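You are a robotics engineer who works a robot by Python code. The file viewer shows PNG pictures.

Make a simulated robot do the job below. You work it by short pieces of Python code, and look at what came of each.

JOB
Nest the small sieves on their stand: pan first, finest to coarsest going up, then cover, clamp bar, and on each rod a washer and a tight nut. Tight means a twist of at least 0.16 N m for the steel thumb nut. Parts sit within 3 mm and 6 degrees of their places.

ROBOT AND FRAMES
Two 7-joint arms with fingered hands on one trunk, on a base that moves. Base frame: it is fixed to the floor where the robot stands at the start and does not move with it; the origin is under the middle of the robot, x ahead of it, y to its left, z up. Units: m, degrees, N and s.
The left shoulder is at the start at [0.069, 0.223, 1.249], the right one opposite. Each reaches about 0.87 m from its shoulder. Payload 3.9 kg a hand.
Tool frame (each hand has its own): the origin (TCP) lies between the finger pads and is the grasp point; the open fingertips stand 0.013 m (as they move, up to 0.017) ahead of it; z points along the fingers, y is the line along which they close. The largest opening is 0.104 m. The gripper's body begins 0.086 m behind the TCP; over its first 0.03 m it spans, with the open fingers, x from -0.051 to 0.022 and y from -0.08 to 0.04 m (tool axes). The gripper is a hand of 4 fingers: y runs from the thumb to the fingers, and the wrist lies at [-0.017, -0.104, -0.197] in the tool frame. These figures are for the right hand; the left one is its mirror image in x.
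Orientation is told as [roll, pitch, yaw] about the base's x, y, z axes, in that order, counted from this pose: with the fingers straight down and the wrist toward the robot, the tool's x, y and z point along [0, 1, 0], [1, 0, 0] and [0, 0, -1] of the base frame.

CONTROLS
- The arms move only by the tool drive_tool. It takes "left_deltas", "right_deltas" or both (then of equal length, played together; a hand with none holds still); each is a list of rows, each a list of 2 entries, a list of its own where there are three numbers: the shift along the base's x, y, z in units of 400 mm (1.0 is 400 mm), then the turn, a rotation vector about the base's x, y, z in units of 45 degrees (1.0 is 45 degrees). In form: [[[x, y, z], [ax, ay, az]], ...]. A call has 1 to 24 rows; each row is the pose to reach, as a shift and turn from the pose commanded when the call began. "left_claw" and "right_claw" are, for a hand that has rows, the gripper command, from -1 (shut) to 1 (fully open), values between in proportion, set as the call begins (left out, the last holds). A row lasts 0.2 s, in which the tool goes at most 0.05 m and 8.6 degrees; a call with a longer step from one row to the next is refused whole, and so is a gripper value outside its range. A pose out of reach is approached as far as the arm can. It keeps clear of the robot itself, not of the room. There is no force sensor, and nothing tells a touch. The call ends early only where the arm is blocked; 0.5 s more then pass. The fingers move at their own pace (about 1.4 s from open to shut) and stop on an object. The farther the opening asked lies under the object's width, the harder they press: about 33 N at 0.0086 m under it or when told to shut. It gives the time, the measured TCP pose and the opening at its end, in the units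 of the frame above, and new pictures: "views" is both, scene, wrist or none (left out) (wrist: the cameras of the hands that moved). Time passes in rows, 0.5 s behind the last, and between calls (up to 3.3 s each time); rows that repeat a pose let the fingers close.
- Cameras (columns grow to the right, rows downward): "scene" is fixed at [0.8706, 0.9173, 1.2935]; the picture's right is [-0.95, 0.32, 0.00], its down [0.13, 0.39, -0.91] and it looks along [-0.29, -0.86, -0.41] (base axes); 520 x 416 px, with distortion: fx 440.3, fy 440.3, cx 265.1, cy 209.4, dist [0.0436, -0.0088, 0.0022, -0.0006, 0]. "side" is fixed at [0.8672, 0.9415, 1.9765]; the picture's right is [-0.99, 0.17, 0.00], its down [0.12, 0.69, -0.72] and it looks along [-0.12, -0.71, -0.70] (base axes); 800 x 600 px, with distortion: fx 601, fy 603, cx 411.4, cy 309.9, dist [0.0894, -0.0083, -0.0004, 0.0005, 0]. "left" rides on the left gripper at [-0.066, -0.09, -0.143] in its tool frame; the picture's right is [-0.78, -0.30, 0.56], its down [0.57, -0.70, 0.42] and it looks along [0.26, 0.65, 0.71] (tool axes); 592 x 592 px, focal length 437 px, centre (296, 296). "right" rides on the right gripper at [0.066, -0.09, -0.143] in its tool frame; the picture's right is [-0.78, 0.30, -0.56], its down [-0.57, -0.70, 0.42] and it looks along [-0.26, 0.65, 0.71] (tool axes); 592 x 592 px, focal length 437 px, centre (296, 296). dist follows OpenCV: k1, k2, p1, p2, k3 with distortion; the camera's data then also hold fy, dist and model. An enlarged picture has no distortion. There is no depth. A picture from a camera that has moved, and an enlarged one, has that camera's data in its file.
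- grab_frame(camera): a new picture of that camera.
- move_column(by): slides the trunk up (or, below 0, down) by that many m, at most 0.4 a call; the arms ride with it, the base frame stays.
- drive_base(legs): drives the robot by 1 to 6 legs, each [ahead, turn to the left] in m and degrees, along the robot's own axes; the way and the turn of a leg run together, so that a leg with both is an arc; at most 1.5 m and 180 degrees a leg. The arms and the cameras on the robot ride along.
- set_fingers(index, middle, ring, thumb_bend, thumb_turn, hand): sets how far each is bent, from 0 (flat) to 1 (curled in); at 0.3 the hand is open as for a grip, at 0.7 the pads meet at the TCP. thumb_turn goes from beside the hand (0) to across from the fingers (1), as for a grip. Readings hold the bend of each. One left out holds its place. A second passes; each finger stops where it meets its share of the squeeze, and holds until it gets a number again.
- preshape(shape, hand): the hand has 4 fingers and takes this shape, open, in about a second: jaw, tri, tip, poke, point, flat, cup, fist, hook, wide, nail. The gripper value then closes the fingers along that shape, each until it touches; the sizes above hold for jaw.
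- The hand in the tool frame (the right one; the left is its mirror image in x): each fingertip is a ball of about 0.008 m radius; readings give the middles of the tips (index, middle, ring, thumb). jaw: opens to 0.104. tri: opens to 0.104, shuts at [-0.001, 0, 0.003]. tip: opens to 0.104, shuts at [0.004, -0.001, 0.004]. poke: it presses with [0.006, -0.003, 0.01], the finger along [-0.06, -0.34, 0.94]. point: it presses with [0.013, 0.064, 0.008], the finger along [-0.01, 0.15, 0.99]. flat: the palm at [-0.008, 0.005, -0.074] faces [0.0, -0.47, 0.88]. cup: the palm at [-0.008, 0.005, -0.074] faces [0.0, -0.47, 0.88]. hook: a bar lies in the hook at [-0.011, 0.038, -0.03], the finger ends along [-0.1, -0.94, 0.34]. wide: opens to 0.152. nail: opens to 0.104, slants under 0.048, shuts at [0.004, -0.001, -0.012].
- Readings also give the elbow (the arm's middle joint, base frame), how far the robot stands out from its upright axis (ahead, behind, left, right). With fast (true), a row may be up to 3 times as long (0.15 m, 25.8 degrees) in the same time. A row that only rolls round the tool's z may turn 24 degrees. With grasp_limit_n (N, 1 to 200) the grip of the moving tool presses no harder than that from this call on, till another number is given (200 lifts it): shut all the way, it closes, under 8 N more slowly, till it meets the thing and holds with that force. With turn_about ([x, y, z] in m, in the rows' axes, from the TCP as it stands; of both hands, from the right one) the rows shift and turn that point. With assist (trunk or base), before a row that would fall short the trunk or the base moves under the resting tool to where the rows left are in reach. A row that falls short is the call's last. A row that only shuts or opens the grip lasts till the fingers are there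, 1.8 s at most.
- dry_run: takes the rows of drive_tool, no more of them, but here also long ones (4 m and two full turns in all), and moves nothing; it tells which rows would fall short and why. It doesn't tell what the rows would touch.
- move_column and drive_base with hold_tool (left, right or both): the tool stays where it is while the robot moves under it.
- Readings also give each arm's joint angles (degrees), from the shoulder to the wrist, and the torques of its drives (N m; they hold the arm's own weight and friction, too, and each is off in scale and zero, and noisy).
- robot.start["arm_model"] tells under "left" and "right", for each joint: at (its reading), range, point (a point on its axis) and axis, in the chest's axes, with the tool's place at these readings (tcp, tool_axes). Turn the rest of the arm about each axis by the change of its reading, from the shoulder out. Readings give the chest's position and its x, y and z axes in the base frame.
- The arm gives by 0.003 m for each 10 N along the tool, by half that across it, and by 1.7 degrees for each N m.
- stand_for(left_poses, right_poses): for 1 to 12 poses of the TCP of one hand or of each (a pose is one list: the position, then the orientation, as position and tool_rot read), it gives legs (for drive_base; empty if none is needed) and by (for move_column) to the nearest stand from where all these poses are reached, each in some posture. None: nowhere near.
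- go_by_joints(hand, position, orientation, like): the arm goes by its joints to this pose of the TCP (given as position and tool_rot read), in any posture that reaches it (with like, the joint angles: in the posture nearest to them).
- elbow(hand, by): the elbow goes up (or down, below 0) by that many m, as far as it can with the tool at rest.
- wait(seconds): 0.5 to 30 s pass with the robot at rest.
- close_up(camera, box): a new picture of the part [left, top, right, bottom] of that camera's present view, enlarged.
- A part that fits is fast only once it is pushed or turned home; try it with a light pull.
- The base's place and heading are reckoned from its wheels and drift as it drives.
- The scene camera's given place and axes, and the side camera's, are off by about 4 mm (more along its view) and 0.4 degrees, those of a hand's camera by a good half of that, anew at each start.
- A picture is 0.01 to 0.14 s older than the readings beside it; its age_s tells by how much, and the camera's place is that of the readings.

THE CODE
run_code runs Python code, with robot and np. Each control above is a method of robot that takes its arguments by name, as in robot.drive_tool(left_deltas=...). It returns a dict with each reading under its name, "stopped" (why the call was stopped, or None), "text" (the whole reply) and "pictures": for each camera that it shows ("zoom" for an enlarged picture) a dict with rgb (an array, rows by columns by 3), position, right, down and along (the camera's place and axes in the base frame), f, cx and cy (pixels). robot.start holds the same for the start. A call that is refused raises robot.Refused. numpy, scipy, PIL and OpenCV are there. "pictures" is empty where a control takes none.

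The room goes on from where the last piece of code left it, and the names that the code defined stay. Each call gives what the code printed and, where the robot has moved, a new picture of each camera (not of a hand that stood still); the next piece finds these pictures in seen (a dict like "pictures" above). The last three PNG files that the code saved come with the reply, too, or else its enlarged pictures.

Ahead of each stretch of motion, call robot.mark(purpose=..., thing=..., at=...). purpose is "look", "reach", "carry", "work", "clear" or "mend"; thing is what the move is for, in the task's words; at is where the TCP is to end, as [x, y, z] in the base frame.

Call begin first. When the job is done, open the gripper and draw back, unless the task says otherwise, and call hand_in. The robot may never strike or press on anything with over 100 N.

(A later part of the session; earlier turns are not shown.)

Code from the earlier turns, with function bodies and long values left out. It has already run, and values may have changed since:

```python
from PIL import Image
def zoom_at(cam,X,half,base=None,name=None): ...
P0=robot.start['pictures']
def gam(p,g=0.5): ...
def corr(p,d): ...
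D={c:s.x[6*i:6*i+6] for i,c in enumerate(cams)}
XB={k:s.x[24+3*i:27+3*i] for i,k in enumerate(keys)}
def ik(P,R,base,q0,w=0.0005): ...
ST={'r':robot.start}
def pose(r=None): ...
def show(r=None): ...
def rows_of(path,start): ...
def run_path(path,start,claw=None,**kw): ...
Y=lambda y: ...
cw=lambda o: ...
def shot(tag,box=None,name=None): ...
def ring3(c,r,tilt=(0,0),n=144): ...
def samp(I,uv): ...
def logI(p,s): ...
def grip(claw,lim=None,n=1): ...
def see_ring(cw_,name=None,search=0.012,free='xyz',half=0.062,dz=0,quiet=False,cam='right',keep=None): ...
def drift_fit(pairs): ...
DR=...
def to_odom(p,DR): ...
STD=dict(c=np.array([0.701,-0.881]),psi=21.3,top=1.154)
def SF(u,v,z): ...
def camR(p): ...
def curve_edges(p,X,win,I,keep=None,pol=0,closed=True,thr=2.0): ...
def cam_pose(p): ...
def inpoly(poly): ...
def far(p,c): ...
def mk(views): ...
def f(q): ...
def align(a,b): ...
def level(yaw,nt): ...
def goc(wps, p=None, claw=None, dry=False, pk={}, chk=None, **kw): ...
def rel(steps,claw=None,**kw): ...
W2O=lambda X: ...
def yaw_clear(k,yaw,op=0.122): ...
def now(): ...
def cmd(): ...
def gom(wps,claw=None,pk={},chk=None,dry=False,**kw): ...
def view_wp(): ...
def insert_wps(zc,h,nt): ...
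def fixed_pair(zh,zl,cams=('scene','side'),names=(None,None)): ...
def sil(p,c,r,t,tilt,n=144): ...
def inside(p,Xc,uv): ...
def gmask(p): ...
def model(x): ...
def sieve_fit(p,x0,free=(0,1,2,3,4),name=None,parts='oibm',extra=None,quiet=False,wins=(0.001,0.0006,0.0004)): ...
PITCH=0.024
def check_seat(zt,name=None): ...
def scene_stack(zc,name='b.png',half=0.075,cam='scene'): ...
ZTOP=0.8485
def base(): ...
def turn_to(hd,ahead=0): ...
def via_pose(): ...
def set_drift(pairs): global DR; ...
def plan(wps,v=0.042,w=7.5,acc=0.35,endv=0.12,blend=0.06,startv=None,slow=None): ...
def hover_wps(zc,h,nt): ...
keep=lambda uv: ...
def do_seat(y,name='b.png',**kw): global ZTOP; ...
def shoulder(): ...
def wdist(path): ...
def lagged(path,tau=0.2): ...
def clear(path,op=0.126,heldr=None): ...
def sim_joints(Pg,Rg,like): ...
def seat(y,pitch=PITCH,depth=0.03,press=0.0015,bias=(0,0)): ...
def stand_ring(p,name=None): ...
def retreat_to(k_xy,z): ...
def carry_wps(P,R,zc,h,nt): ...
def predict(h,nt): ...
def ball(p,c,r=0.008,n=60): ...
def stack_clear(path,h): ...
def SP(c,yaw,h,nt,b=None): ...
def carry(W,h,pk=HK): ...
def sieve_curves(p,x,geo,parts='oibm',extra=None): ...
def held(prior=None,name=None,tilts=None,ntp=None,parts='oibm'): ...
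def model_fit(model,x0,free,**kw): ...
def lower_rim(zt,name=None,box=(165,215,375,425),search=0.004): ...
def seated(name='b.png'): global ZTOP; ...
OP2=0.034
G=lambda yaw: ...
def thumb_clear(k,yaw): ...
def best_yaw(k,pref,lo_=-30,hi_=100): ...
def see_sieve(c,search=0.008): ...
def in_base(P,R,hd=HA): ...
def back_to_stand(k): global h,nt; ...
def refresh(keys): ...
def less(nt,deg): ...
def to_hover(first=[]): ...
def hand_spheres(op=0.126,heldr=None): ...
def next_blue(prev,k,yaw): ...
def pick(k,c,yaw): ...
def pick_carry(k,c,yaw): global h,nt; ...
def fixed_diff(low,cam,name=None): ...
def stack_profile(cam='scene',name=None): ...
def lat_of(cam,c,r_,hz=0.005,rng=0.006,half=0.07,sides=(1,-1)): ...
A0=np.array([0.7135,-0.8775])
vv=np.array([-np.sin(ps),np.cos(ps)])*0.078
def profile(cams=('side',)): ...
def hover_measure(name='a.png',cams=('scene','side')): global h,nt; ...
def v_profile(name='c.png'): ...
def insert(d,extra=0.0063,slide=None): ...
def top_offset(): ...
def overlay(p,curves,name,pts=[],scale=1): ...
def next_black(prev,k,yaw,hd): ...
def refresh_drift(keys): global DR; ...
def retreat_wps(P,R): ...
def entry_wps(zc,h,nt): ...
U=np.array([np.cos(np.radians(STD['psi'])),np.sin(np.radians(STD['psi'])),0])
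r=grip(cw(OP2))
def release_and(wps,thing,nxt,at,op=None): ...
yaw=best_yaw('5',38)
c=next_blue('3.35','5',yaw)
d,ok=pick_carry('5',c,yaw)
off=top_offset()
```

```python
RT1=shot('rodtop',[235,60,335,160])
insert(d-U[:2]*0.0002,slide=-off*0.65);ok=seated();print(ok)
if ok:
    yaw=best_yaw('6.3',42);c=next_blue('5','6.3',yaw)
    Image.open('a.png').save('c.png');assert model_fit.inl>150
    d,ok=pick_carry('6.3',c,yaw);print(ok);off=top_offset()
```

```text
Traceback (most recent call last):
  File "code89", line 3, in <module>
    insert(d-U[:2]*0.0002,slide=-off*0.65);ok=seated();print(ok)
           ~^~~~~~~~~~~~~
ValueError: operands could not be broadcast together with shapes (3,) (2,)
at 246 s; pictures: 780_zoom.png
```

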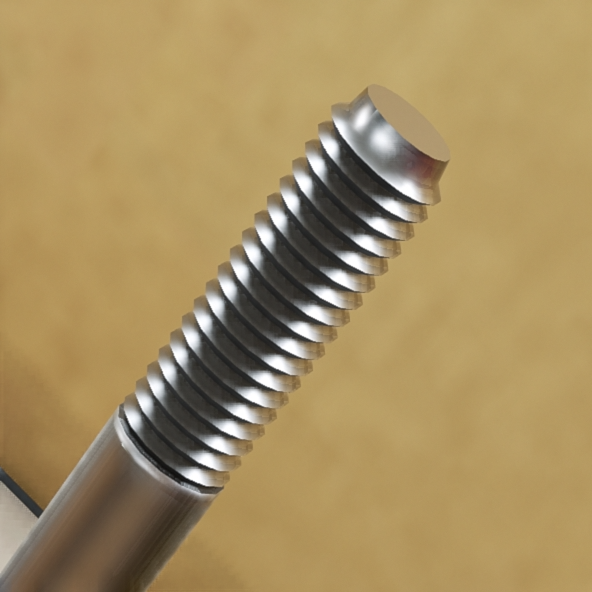

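```python
insert(d-U*0.0002,slide=-off*0.65);ok=seated();print(ok)
if ok:
    yaw=best_yaw('6.3',42);c=next_blue('5','6.3',yaw)
    Image.open('a.png').save('c.png');assert model_fit.inl>150
    d,ok=pick_carry('6.3',c,yaw);print(ok);off=top_offset()
```

```text
insert [ 0.0003 -0.0009] -0.02024768663152679 slide [0.0011 0.0008]
fit [ 0.7032 -0.8788  1.063   0.0008  0.0084] inl 133/153 rms 0.074
held: in tool [-0.0115  0.0479 -0.0009] axis in tool [-0.0057  0.1984 -0.9801] tilt [0.04 0.48] [127, 127, 126]
slip [-0.     -0.0001 -0.0017] rim [ 0.7032 -0.8788  1.063 ] expected z 1.0645 tilt 0.48 tq [0.48, 11.04, 8.3, 3.04, -0.31, 0.46, 0.0]
True
6.3 yaw 42.0 thumb clear 0.1067
rod clearance 0.038 lagged 0.038 min wrist dist 0.36
opened 0.0348
t 255.0 pos [0.7113, -0.2941, 0.8255] rot [0.2, -10.0, 42.3] open 0.0352 base [0.2267, -0.3535, 4.4] chest z 1.2475
  q [1.1, 12.1, -41.4, 108.0, 4.5, -53.9, 7.4] elbow [0.346, -0.6091, 0.9625] bend [0.58, 0.57, 0.57, 0.56, 1.0]
fit [ 0.7525 -0.2697  0.7856  0.      0.    ] inl 197/205 rms 0.073
[-0.0005 -0.0026 -0.0018]
grip 0.0004 [0.71, 0.71, 0.7, 0.67, 1.0] [[0.0073, 0.0053, 0.0032], [-0.0118, 0.0019, 0.0027], [-0.0292, 0.0076, -0.0005], [0.0003, -0.0108, 0.0013]]
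fit [ 0.7541 -0.2742  0.785   0.005   0.0113] inl 151/167 rms 0.084
held: in tool [-0.0127  0.0482 -0.0027] axis in tool [-0.0081  0.1766 -0.9842] tilt [0.28 0.65] [143, 101, 65]
stack clearance 0.008
rod clearance 0.021 lagged 0.021 min wrist dist 0.33
t 265.5 pos [0.6519, -0.8816, 1.0957] rot [-0.7, -11.0, 18.9] open 0.0 base [0.2267, -0.3535, 4.4] chest z 1.2458
  q [-37.3, 58.2, 56.1, 117.1, 94.5, -69.9, -22.9] elbow [0.2114, -0.8267, 1.1489] bend [0.71, 0.72, 0.7, 0.67, 1.0]
fit [ 0.7014 -0.88    1.1039 -0.0197  0.028 ] inl 157/175 rms 0.085
held: in tool [-0.0138  0.0478 -0.0004] axis in tool [-0.0019  0.2239 -0.9746] tilt [-1.13  1.6 ] [146, 121, 147]
ring [ 0.7037 -0.8793  1.0626] R 0.05040 t 0.00143 tilt [0. 0.] inl 68/72 rms 0.103
scene common [-0.0073  0.0044] extra lower-held: lateral 0.0013 vertical -0.0011 inl 294
side common [-0.0071  0.0035] extra lower-held: lateral 0.0012 vertical -0.0010 inl 242
hand cam [ 0.0018  0.0011 -0.0097] with fixed [ 0.0029  0.0009 -0.0104] tilt [-1.13  1.6 ]
True
side near rod [ 0.6  0.  -0.2] far [5.9 0.3] ring -0.7 levels [-1.8 -1.3 -1.1 -0.1 -0.2 -0.7 -1.1 -1.3 -2.5 -3.  -2.8]
rod [-1.0333  0.6962] levels v (mm, + toward the near rod) [-0.1 -0.2 -0.7 -1.  -1.1 -1.3 -1.3 -0.8 -0.6 -0.7 -0.4]
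top offset u -3.4 v -0.4
at 265 s; pictures: scene, right, side, c.png, a.png, b.png
```

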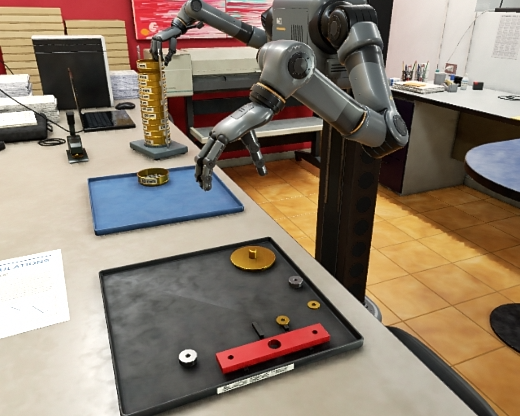

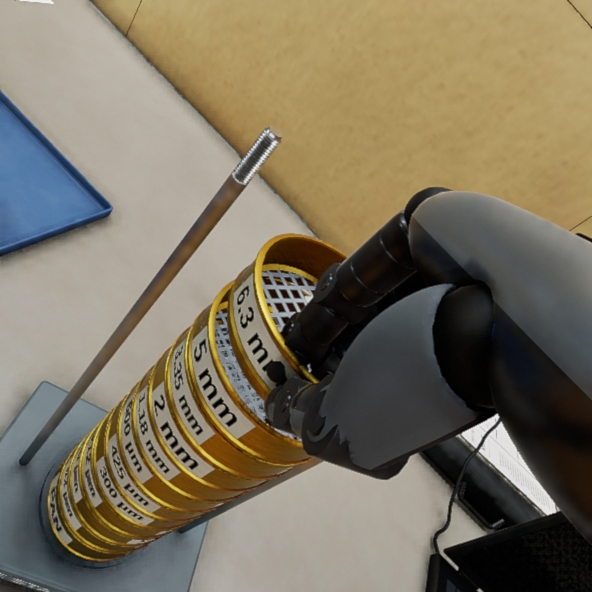

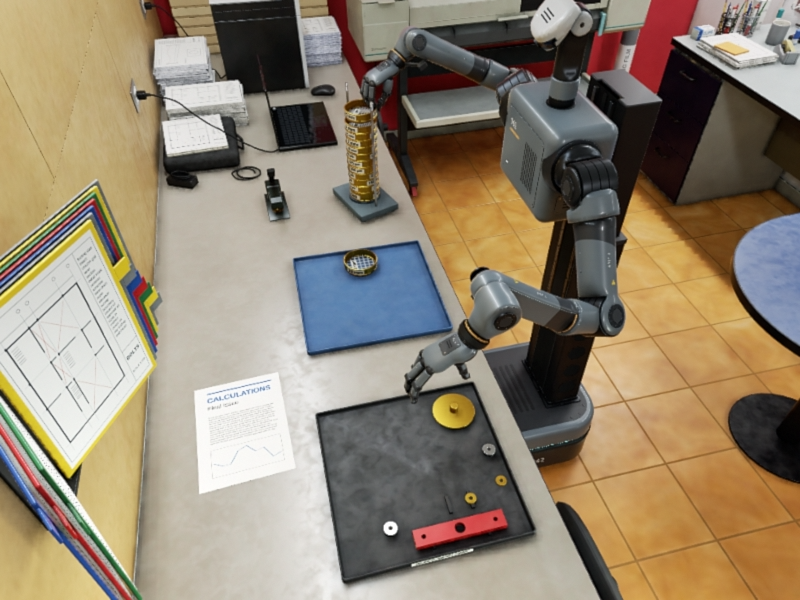

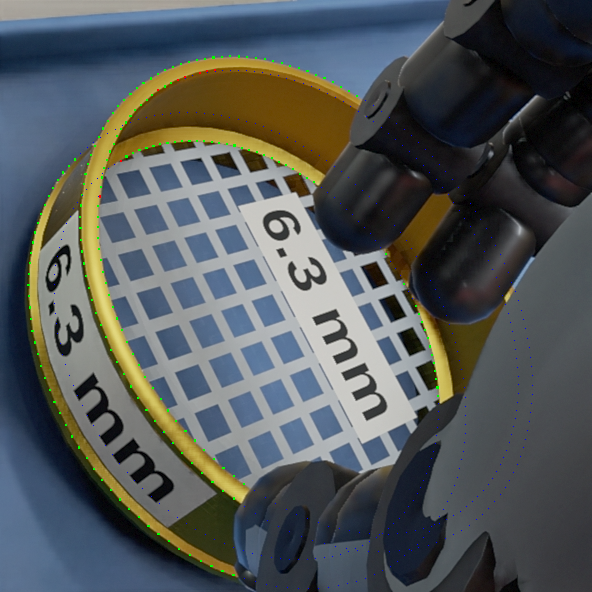

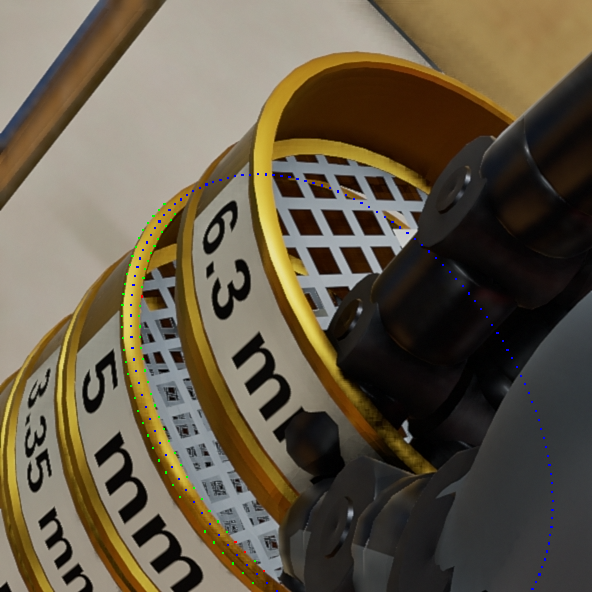

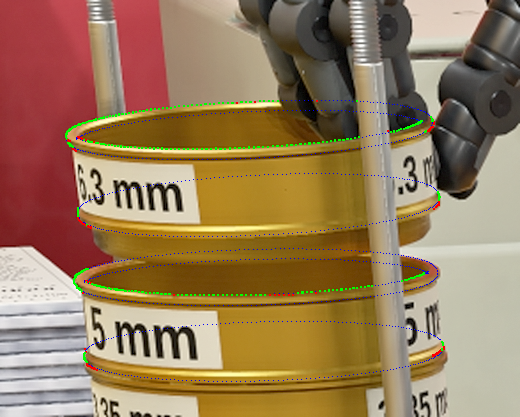

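```python
import inspect
print(d, ZTOP, pose(), cmd())
```

```text
[ 0.0029  0.0009 -0.0104] 1.0645000000000002 (array([ 0.6519, -0.8816,  1.0957]), array([[-0.3217,  0.9287,  0.1845],
       [ 0.9468,  0.318 ,  0.0502],
       [-0.012 ,  0.1908, -0.9816]])) (array([ 0.653 , -0.8804,  1.0953]), array([[-0.321 ,  0.9288,  0.1849],
       [ 0.947 ,  0.3173,  0.0505],
       [-0.0118,  0.1913, -0.9815]]))
at 265 s; pictures: scene, side
```

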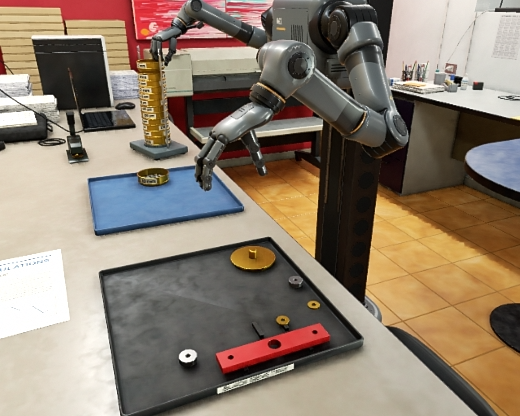

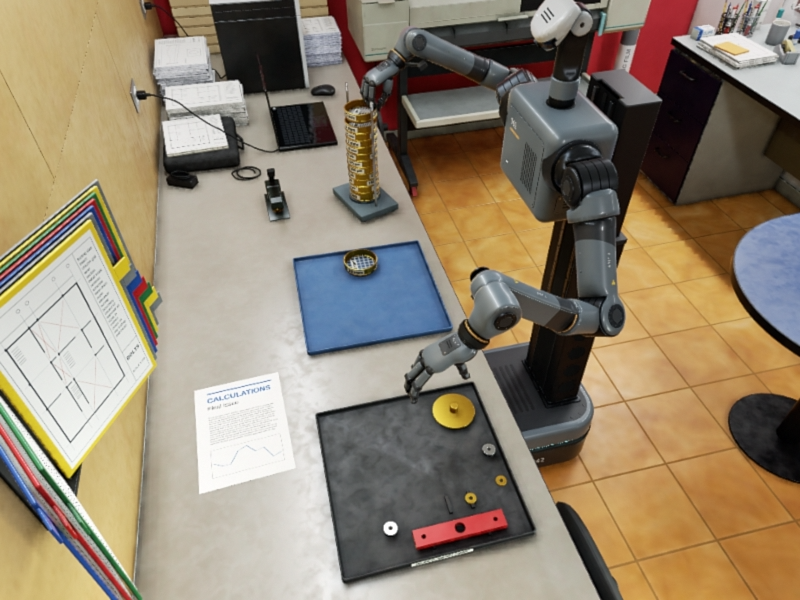

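```python
robot.mark(purpose='carry',thing='6.3 mm sieve',at=[0.655,-0.880,1.078])
r=insert(d-U*0.0004, slide=U[:2]*0.0015);show()
ok=seated();print(ok,ZTOP)
```

```text
insert [0.0023 0.0007] -0.01859271578815584 slide [0.0014 0.0005]
t 267.5 pos [0.6572, -0.8792, 1.076] rot [-0.6, -11.1, 18.9] open 0.0 base [0.2267, -0.3535, 4.4] chest z 1.2458
  q [-37.0, 57.3, 53.3, 117.0, 93.0, -67.9, -23.8] elbow [0.2127, -0.8246, 1.144] bend [0.71, 0.72, 0.7, 0.67, 1.0]
fit [ 0.7051 -0.878   1.0875 -0.0025  0.009 ] inl 134/158 rms 0.082
held: in tool [-0.0137  0.0475 -0.0018] axis in tool [-0.0124  0.2007 -0.9796] tilt [-0.15  0.52] [124, 103, 105]
slip [ 0.0001 -0.0003 -0.0014] rim [ 0.7051 -0.878   1.0875] expected z 1.0885 tilt 0.54 tq [1.92, 12.4, 9.0, 2.74, -0.4, 0.91, 0.01]
True 1.0885000000000002
at 268 s; pictures: scene, right, side, b.png
```

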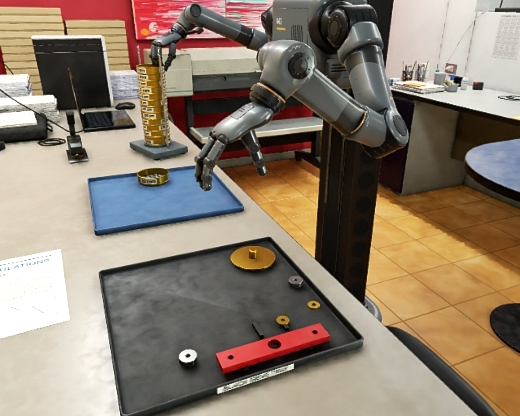

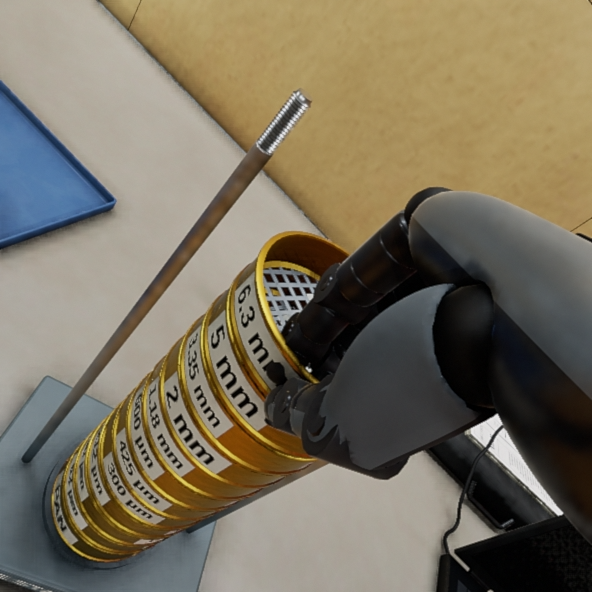

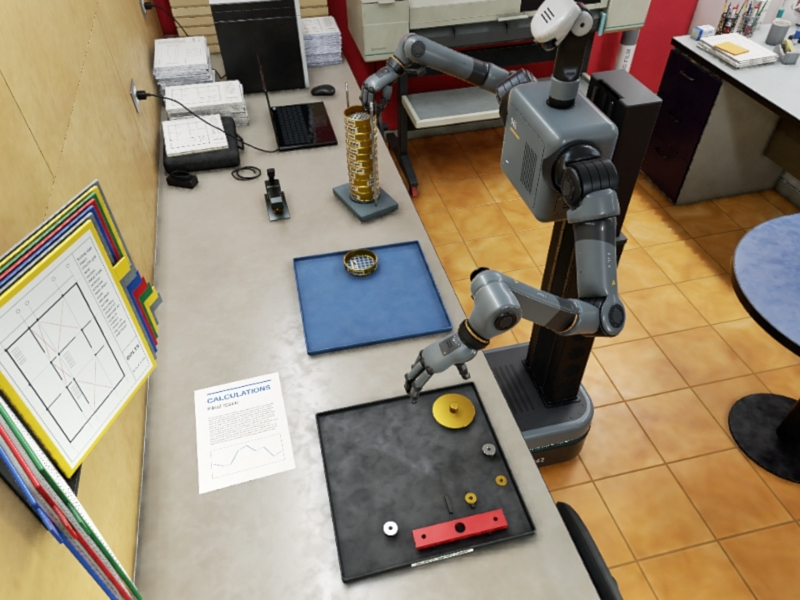

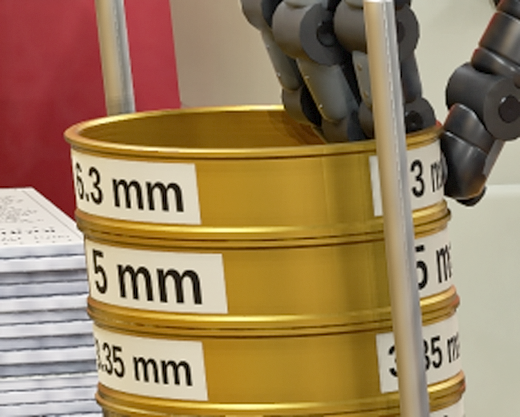

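```python
def profile(cams=('side',)):
    n=int(round((ZTOP-0.8245)/PITCH))
    for cam in cams:
        nr=[lat_of(cam,np.r_[A0+vv,z],0.004,0.01,half=0.04) for z in (0.81,1.07,1.12)];fr=[0.35]
        fr2=lat_of(cam,np.r_[A0-vv,1.135],0.004,0.008,half=0.04)
        sl=(np.mean(nr[1:])-nr[0])/(1.095-0.81);ax=lambda z:0.5*(np.mean(nr[1:])+np.mean(fr))+sl*(z-1.095)
        ring=lat_of(cam,np.r_[A0,0.789],0.0568,0.003)
        lv=[lat_of(cam,np.r_[A0,0.8135+i*PITCH],0.0509)-ax(0.8135+i*PITCH) for i in range(n+1)]
        print(cam,'near rod',np.round(nr,1),'far',np.round(fr,1),round(fr2,1),'ring',round(ring-ax(0.789),1),'levels',np.round(lv,1))
    return lv
profile()
yaw=best_yaw('10',40); c=next_blue('6.3','10',yaw)
```

```text
side near rod [ 0.6  0.  -0.2] far [0.4] 0.4 ring 0.7 levels [-0.4  0.   0.3  1.3  1.2  0.7  0.2  0.2 -1.2 -1.7 -1.1 -0.4]
10 yaw 40.0 thumb clear 0.0294
rod clearance 0.0347 lagged 0.0347 min wrist dist 0.36
opened 0.0318
t 273.7 pos [0.7203, -0.5484, 0.824] rot [-0.1, -10.2, 39.9] open 0.0318 base [0.2267, -0.3535, 4.4] chest z 1.2467
  q [-14.2, 27.7, -8.6, 119.3, 42.4, -54.7, -23.7] elbow [0.2772, -0.7051, 0.9912] bend [0.56, 0.57, 0.57, 0.58, 1.0]
fit [ 0.7643 -0.5246  0.7878  0.      0.    ] inl 183/200 rms 0.071
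[0.0008 0.0009 0.0003]
at 274 s; pictures: scene, right, side, a.png
```

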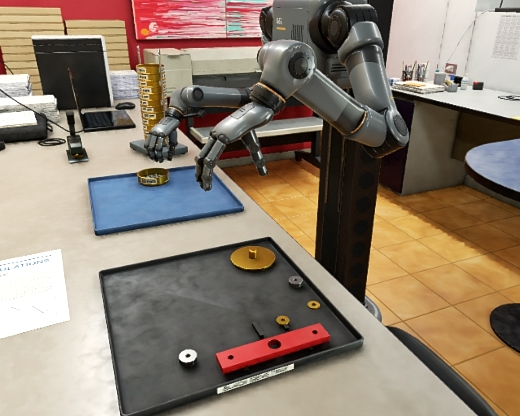

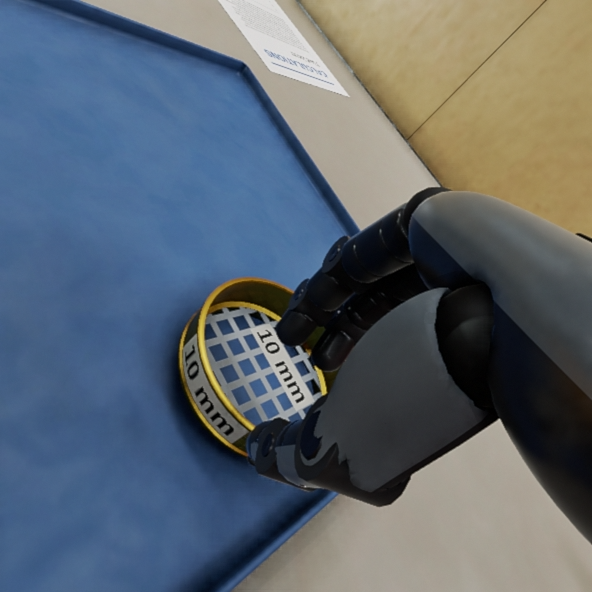

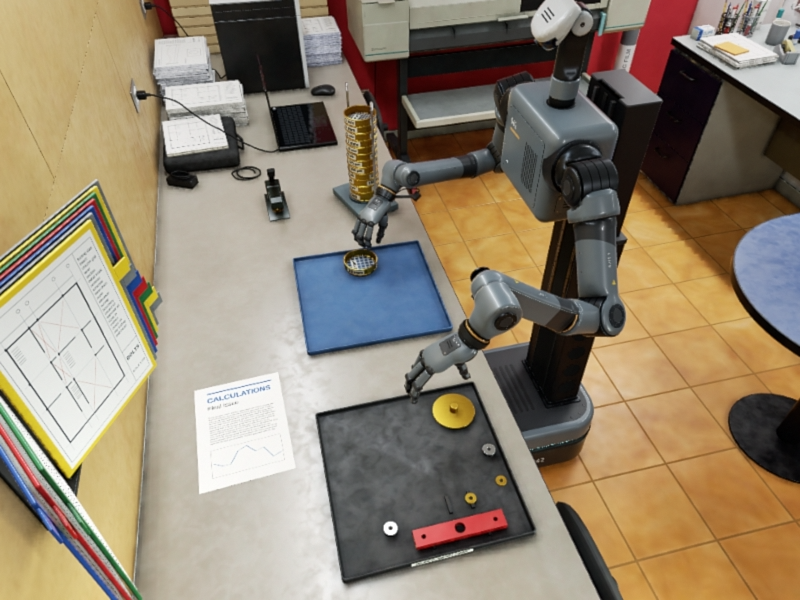

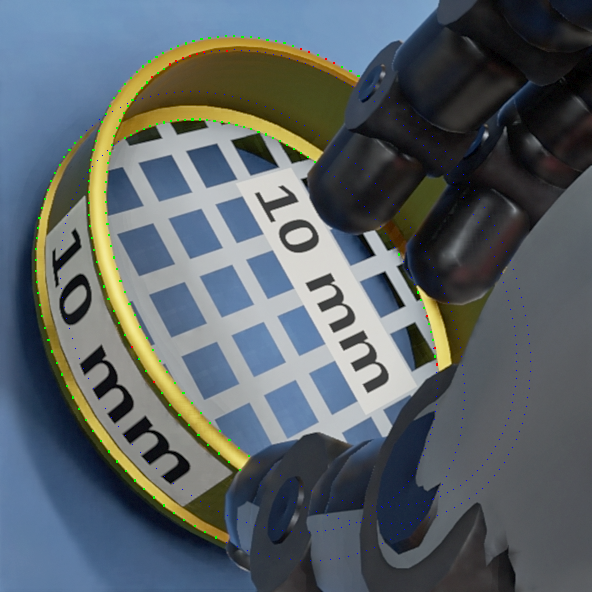

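```python
d,ok=pick_carry('10',c,yaw);print(d,ok)
off=top_offset();print(off)
```

```text
grip 0.0 [0.69, 0.71, 0.66, 0.7, 1.0] [[0.0067, 0.0058, 0.0047], [-0.0108, 0.0045, 0.0017], [-0.0306, 0.0132, 0.0004], [0.0005, -0.0094, 0.0039]]
fit [ 0.7656 -0.5235  0.7864 -0.0033  0.0045] inl 165/178 rms 0.080
held: in tool [-0.0076  0.0497 -0.0006] axis in tool [-0.0029  0.183  -0.9831] tilt [-0.19  0.26] [157, 148, 153]
stack clearance 0.0088
rod clearance 0.021 lagged 0.021 min wrist dist 0.33
t 281.7 pos [0.6544, -0.8863, 1.1212] rot [-0.1, -11.4, 18.3] open 0.0 base [0.2267, -0.3535, 4.4] chest z 1.248
  q [-41.2, 62.7, 59.9, 115.1, 99.3, -68.5, -22.1] elbow [0.2107, -0.8354, 1.1756] bend [0.68, 0.71, 0.67, 0.7, 1.0]
fit [ 0.7061 -0.8797  1.1285 -0.0121  0.014 ] inl 154/166 rms 0.074
held: in tool [-0.0096  0.0507  0.0022] axis in tool [ 0.0051  0.2151 -0.9766] tilt [-0.69  0.8 ] [142, 108, 97]
ring [ 0.7052 -0.878   1.0885] R 0.05040 t 0.00143 tilt [0. 0.] inl 76/83 rms 0.090
scene common [-0.0094  0.0042] extra lower-held: lateral 0.0016 vertical -0.0013 inl 290
side common [-0.0093  0.0038] extra lower-held: lateral 0.0015 vertical -0.0015 inl 246
hand cam [-0.0005  0.0021 -0.0098] with fixed [ 0.0009  0.0019 -0.0106] tilt [-0.69  0.8 ]
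[ 0.0009  0.0019 -0.0106] True
side near rod [ 0.6  0.1 -0.2] far [0.4] 0.4 ring 0.8 levels [-0.4  0.1  0.3  1.3  1.2  0.8  0.2  0.1 -1.2 -1.2 -0.9 -0.4]
rod [-1.0147  0.782 ] levels v (mm, + toward the near rod) [ 0.5  0.4 -0.3 -0.6 -0.8 -0.8 -0.8 -0.4 -0.3 -0.3 -0.1  0.5]
top offset u -0.2 v 0.5
[-0.0003  0.0004]
at 282 s; pictures: scene, right, side, a.png, b.png
```

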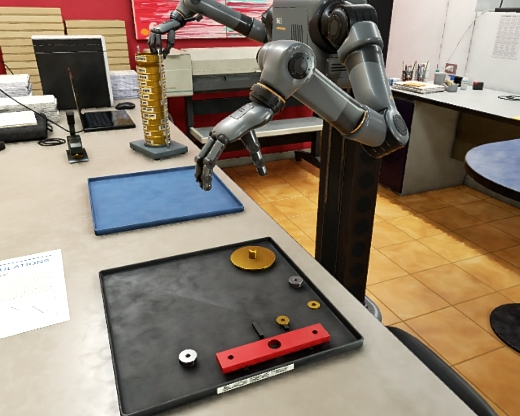

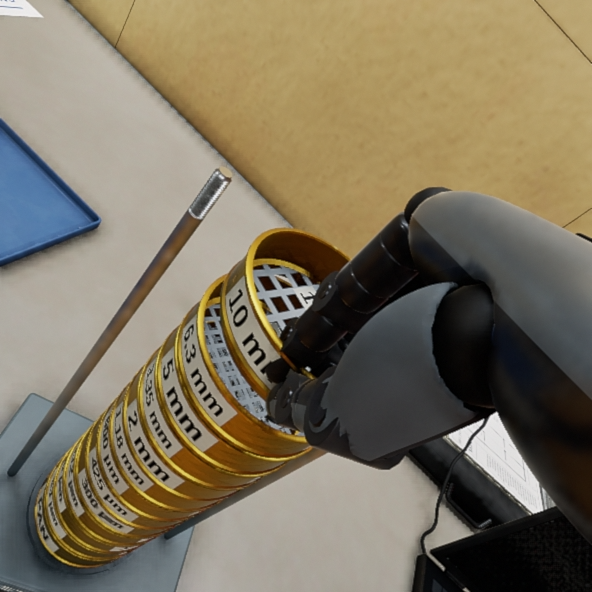

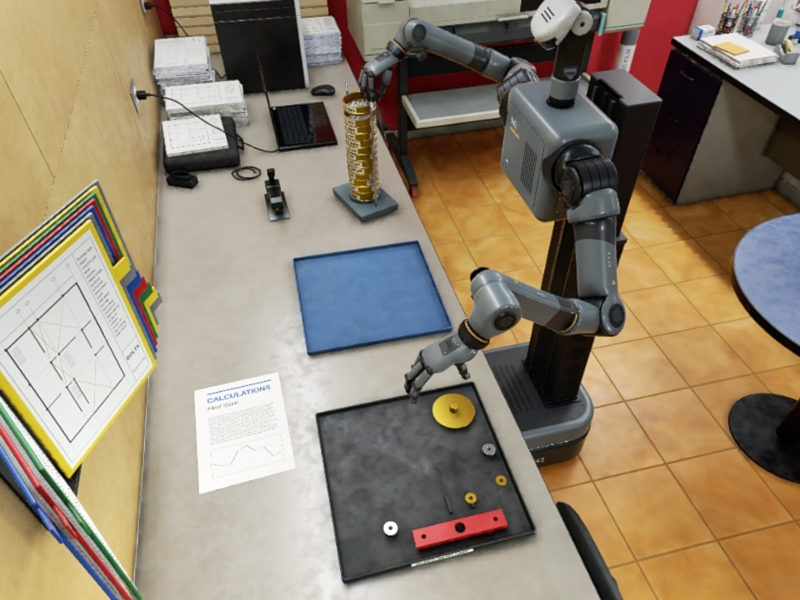

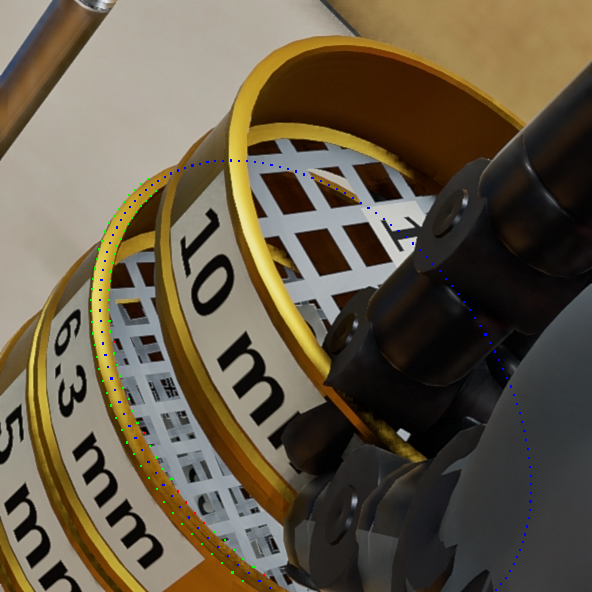

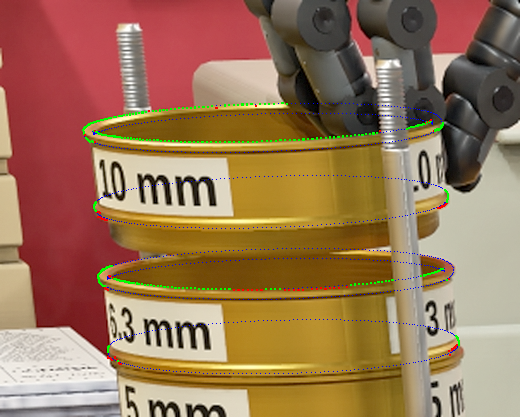

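```python
r=insert(d-U*0.0002);show()
ok=seated();print(ok,ZTOP)
profile();v_profile(None)
```

```text
insert [0.0005 0.0018] -0.018011600796046173 slide None
t 283.3 pos [0.6547, -0.8829, 1.1029] rot [-0.1, -11.5, 18.3] open 0.0 base [0.2267, -0.3535, 4.4] chest z 1.248
  q [-41.4, 61.2, 57.6, 116.0, 98.0, -66.7, -22.9] elbow [0.2078, -0.8311, 1.1706] bend [0.68, 0.71, 0.67, 0.7, 1.0]
fit [ 0.7042 -0.8771  1.1123 -0.0026  0.0039] inl 135/151 rms 0.073
held: in tool [-0.0094  0.0503  0.001 ] axis in tool [-0.0001  0.202  -0.9794] tilt [-0.15  0.22] [131, 133, 94]
slip [ 0.0002 -0.0004 -0.0012] rim [ 0.7042 -0.8771  1.1123] expected z 1.1125 tilt 0.27 tq [1.54, 10.94, 9.83, 2.28, -0.4, 0.88, -0.07]
True 1.1125000000000003
side near rod [ 0.6  0.1 -0.1] far [0.4] 0.4 ring 0.8 levels [-0.4  0.1  0.3  1.3  1.2  0.7  0.2  0.2 -1.3 -1.2 -1.  -1.1 -1.3]
rod [-0.2944  0.6086] levels v (mm, + toward the near rod) [-0.   0.  -0.5 -0.9 -1.1 -1.1 -1.  -0.6 -0.4 -0.4  0.   0.6  1.1]
at 283 s; pictures: scene, right, side, b.png
```

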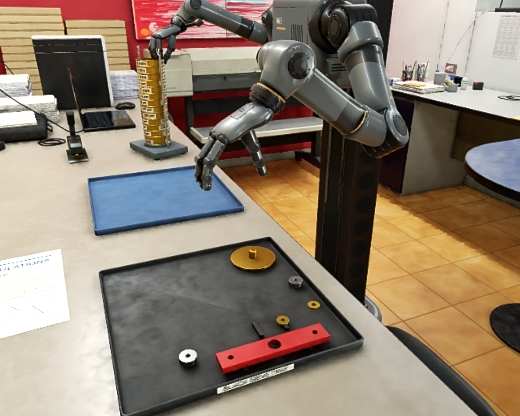

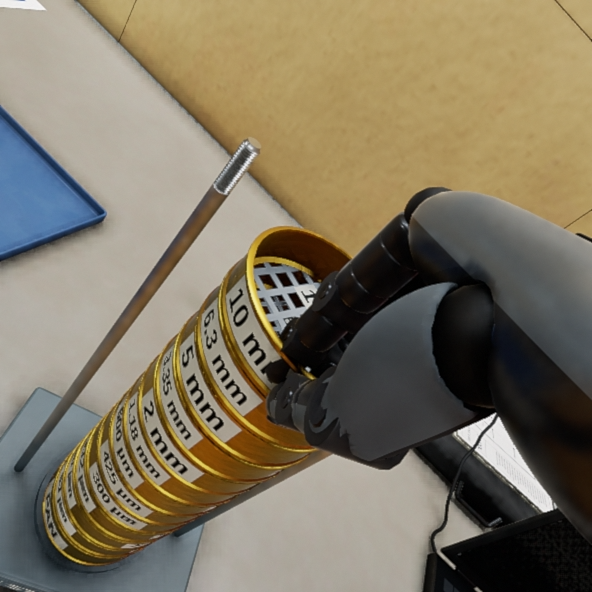

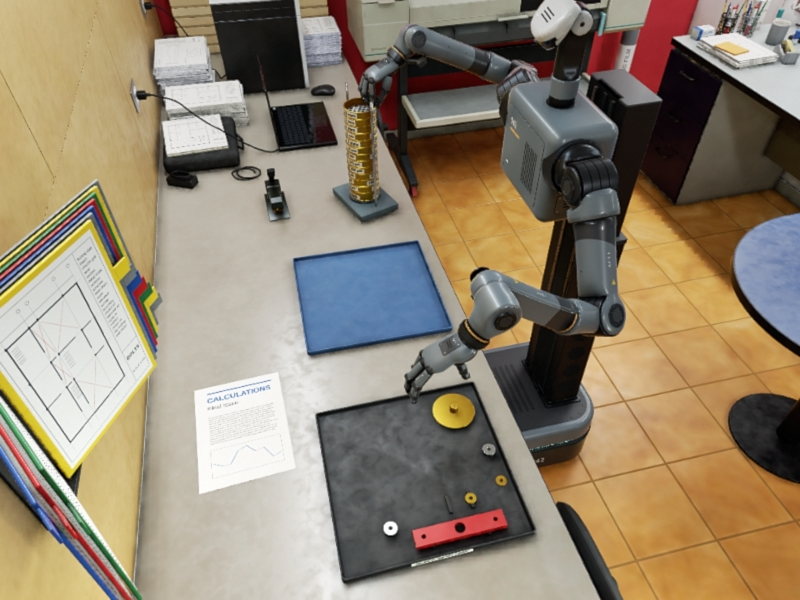

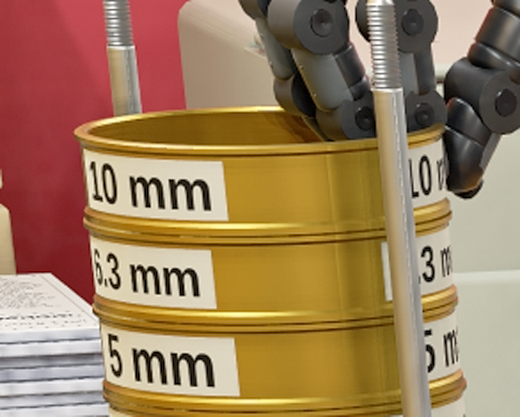

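```python
print({k:np.round(v,4) for k,v in XB.items() if k in('knob','h1','h2','hc','w1','w2','nut1','nut2')})
def montage(ims,name,cols=2,sz=None):
    ims=[np.array(Image.fromarray(i).resize(sz,Image.LANCZOS)) if sz else i for i in ims]
    H=max(i.shape[0] for i in ims);W=max(i.shape[1] for i in ims);rows=(len(ims)+cols-1)//cols
    M=np.zeros((rows*H,cols*W,3),np.uint8)
    for k,i in enumerate(ims):M[(k//cols)*H:(k//cols)*H+i.shape[0],(k%cols)*W:(k%cols)*W+i.shape[1]]=i
    Image.fromarray(M).save(name)
ZS={}
for k,hf in (('knob',0.06),('nut2',0.035),('w2',0.035),('w1',0.035),('nut1',0.035),('hc',0.09)):
    for cam in('scene','side'):
        ZS[k,cam]=corr(zoom_at(cam,np.array(XB[k])-[0,0,0.008],hf,corr(P0[cam],D[cam])),D[cam])
montage([ZS[k,c]['rgb'] for k in('knob','hc') for c in('scene','side')],'a.png',2,(640,496))
montage([ZS[k,c]['rgb'] for k in('w1','w2') for c in('scene','side')],'b.png',2,(520,400))
montage([ZS[k,c]['rgb'] for k in('nut1','nut2') for c in('scene','side')],'c.png',2,(520,400))
am=robot.start['arm_model']['right'];print(am)
```

```text
{'h1': array([0.7412, 0.377 , 0.7774]), 'h2': array([0.5857, 0.3656, 0.7774]), 'hc': array([0.6633, 0.3714, 0.7775]), 'knob': array([0.6081, 0.0725, 0.7866]), 'nut1': array([0.8054, 0.3458, 0.7738]), 'nut2': array([0.5527, 0.1975, 0.7738]), 'w1': array([0.6234, 0.3067, 0.7691]), 'w2': array([0.5456, 0.2734, 0.7625])}
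{'at': [-26.24, 99.31, -11.95, 143.71, 21.13, -45.25, 80.83], 'range': [[-66.0, 170.0], [-23.0, 147.0], [-147.0, 147.0], [2.0, 144.0], [-164.0, 164.0], [-115.0, 115.0], [-172.0, 172.0]], 'point': [[0.0699, -0.1536, 0.0001], [0.0608, -0.2224, 0.0021], [0.0555, -0.3077, 0.0173], [0.0667, -0.5112, 0.035], [0.1406, -0.4559, -0.0302], [0.3085, -0.3034, -0.1083], [0.3415, -0.3035, -0.1523]], 'axis': [[0.0, -0.9553, 0.2955], [-0.897, 0.1307, 0.4223], [-0.0606, -0.9827, 0.1752], [0.6141, 0.1017, 0.7827], [0.5146, 0.7003, -0.4947], [0.7885, -0.1599, 0.5939], [0.6015, -0.0011, -0.7989]], 'slides': [False, False, False, False, False, False, False], 'tcp': [0.4128, -0.2869, -0.3049], 'tool_axes': [[0.0011, 1.0, -0.0005], [1.0, -0.0011, -0.0004], [-0.0004, -0.0005, -1.0]]}
at 283 s; pictures: a.png, b.png, c.png
```

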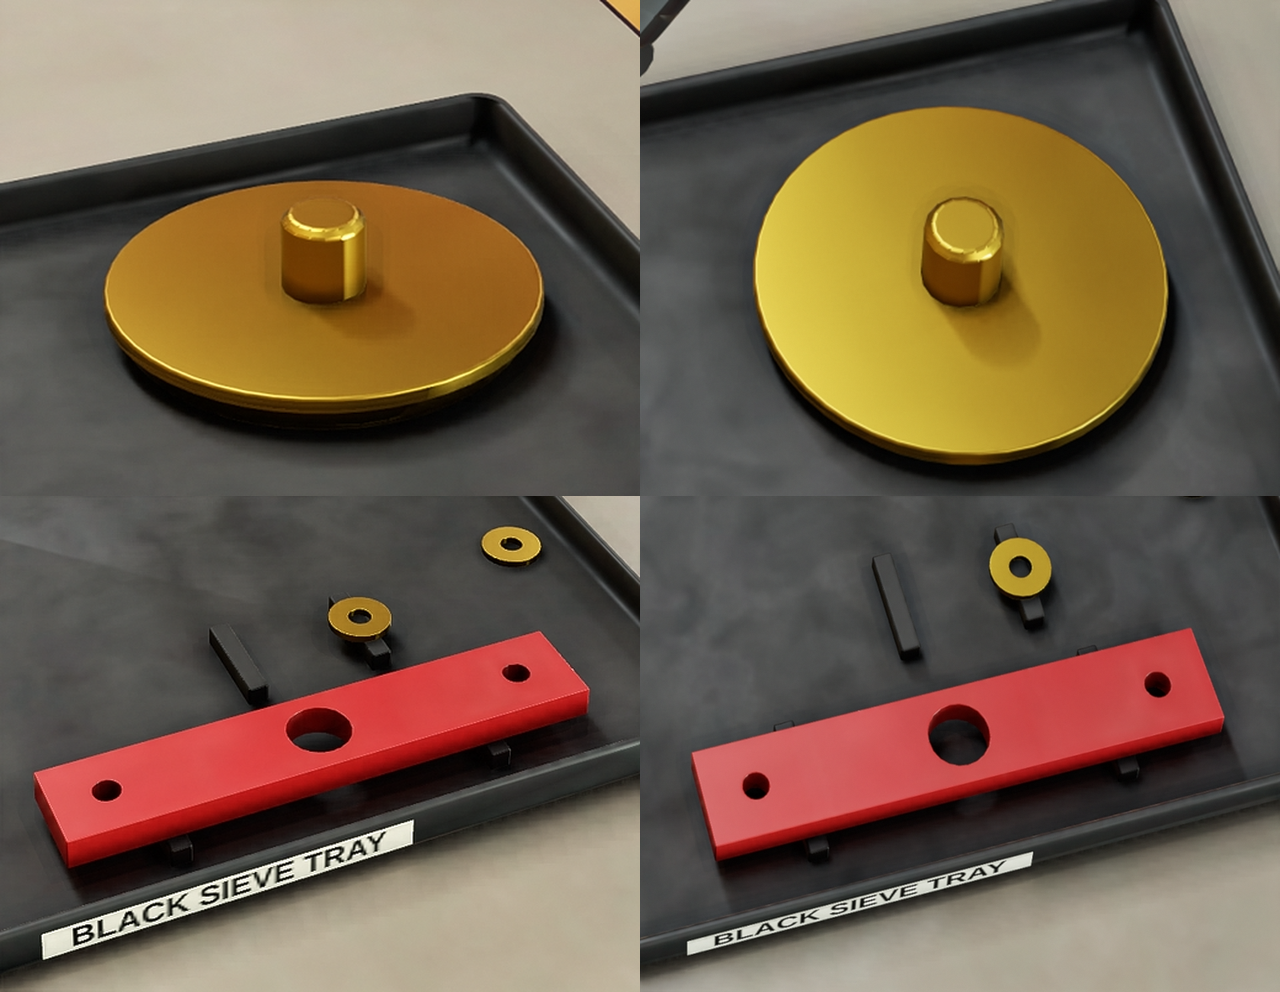

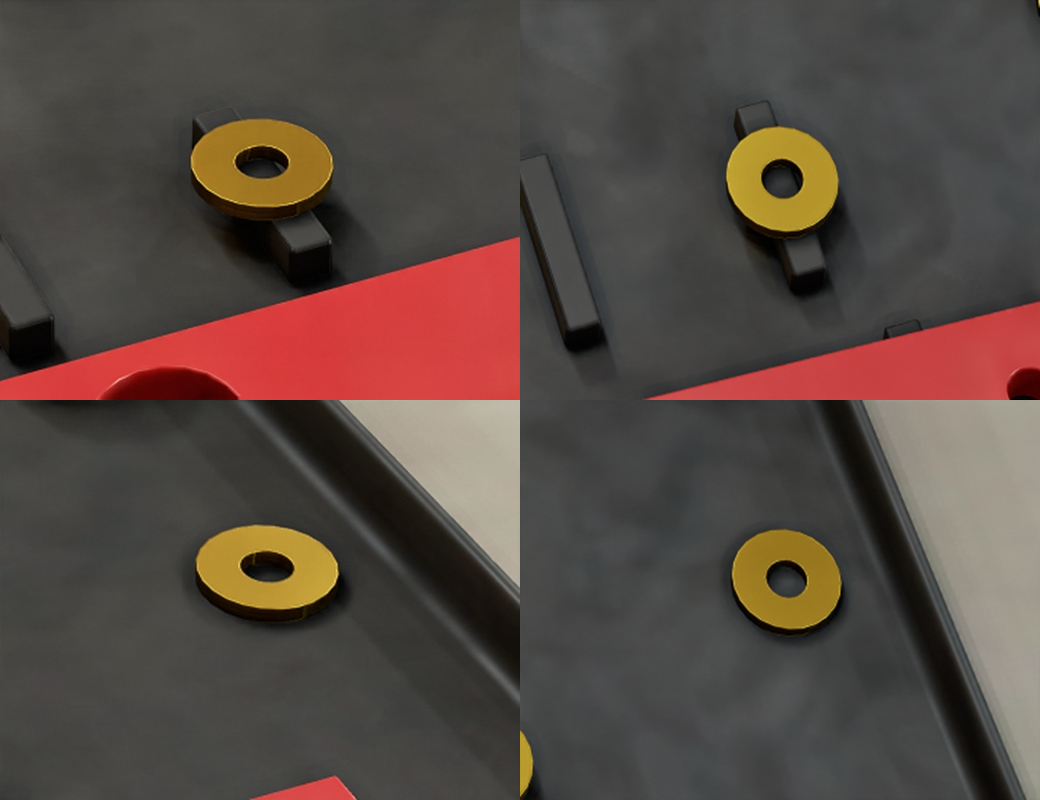

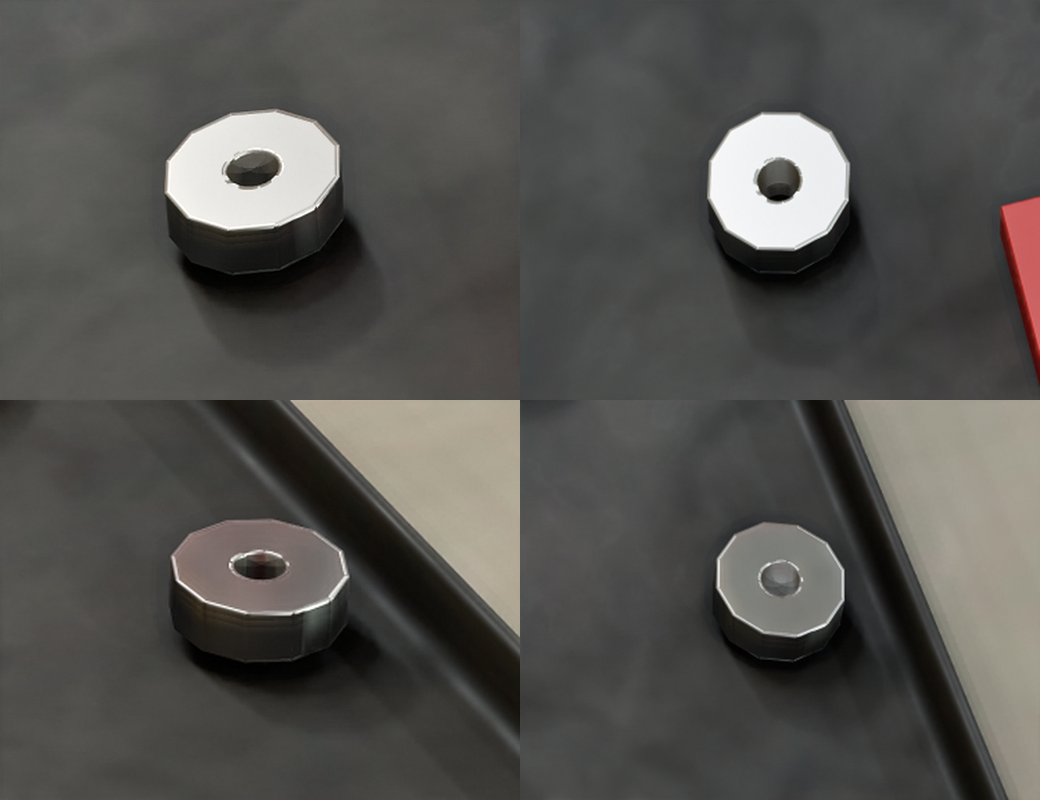

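```python
def facing(p,c,X):
    "cos between a ring point's outward normal and the horizontal direction to the camera"
    n=(X-c)[:,:2];n=n/np.linalg.norm(n,axis=1)[:,None];w=(p['position']-X)[:,:2];w=w/np.linalg.norm(w,axis=1)[:,None];return (n*w).sum(1)
def cyl_sides(p,c,r,z0,z1,ax=np.array([0,0,1.]),n=12):
    c=np.array(c);w=p['position']-c;w=w-ax*(w@ax);L=np.linalg.norm(w);w/=L;t=np.cross(ax,w);s=r/L
    return [np.array([c+r*(sg*t*np.sqrt(1-s*s)+w*s)+ax*z for z in np.linspace(z0,z1,n)]) for sg in(1,-1)]
def cov_model(ps):
    def m(x):
        c=x[:3];M=[]
        for p in ps:
            X=ring3(c,x[3]);f=facing(p,c,X);M.append((p,X,lambda uv,X,f=f:f<-0.05,True))
            X=ring3(c-[0,0,x[4]],x[3]);M.append((p,X,lambda uv,X,f=f:f>0.1,True))
            X=ring3(c,x[5],n=48);f2=facing(p,c,X);M.append((p,X,lambda uv,X,f=f2:f>0.1,True))
            X=ring3(c+[0,0,x[6]],x[7],n=48);M.append((p,X,None,True))
            for X in cyl_sides(p,c,x[5],0.002,x[6]-0.004):M.append((p,X,None,False))
        return M
    return m
ps=[gam(ZS['knob',c],0.6) for c in('scene','side')]
x=model_fit(cov_model(ps),[0.608,0.0725,0.769,0.052,0.003,0.0095,0.0175,0.007],list(range(8)),wins=(0.002,0.0012,0.0007),names=['a.png','b.png'])
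```

```text
fit [0.6083 0.0746 0.7703 0.0514 0.0009 0.0097 0.0195 0.0082] inl 389/456 rms 0.103
at 283 s; pictures: a.png, b.png
```

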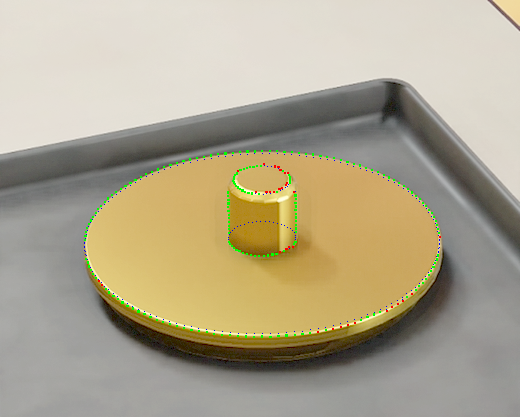

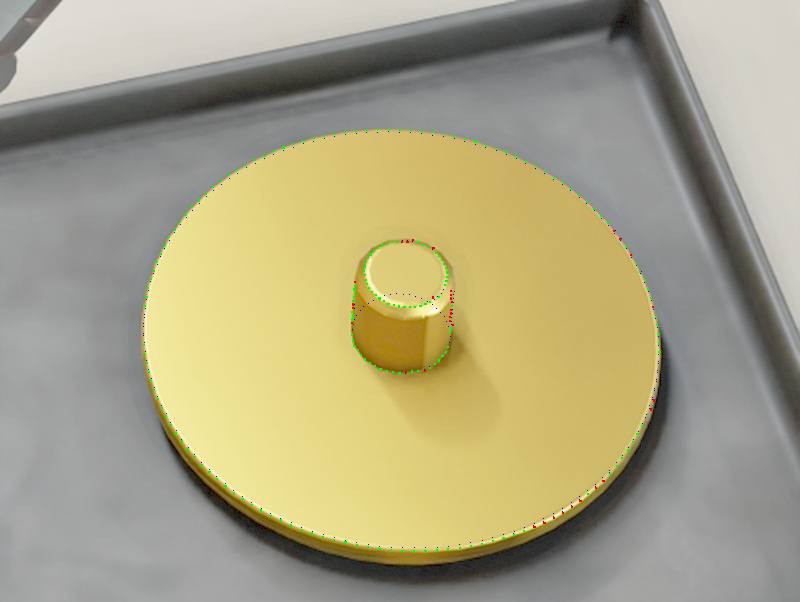

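```python
COV=dict(R=0.0518,kr=0.0097,kh=0.0195,kt=0.0082,th=0.004,sk=0.010)
XB['cover']=np.array([0.6083,0.0746,0.7690])
VH=np.array([0.685,-0.725,1.195])
P,R=cmd()
W=[(P+[0,0,0.04],R,0.02),(SF(-0.055,0.05,1.19),Y(22),0.05),(VH,Y(25))]
path=gom(W,dry=True,pk=dict(startv=0.25,v=0.046),chk=(0.034,None,0.012))
print(SF(-0.055,0.05,1.19))
# stored state of the stand for later epochs
EP0=dict(c=STD['c'].copy(),psi=STD['psi'],rim=held.x[:3].copy(),base=base(),DR=DR)
print(base())
g=W2O(XB['cover'])+[-0.003,-0.005,0.06]
for hd in (45,50,55,62):
    b=[*base()[:2],hd,1.247];q,e,el=ik(g,Y(hd+12),b,np.array([-14,28,-9,119,42,-55,-24.]));print(hd,q.round(),round(e,4),el.round(3))
```

```text
rod clearance 0.0186 lagged 0.0129 min wrist dist 0.38
9 rows every row is in reach
right fingertips at the last pose, as now bent (base frame): [[0.687, -0.716, 1.19], [0.694, -0.733, 1.193], [0.709, -0.747, 1.195], [0.678, -0.728, 1.193]]
[ 0.634  -0.8524  1.19  ]
[ 0.2267 -0.3535  4.4   ]
45 [ 16.  -7. -32.  84. -13. -67.  28.] 0.0 [ 0.467 -0.352  0.978]
50 [ 13.  -3. -28.  90. -10. -67.  22.] 0.0 [ 0.475 -0.355  0.971]
55 [ 10.   1. -25.  96.  -5. -68.  17.] 0.0 [ 0.486 -0.358  0.966]
62 [  5.   7. -20. 103.   2. -68.  11.] 0.0 [ 0.505 -0.362  0.962]
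at 283 s; pictures: scene, side
```

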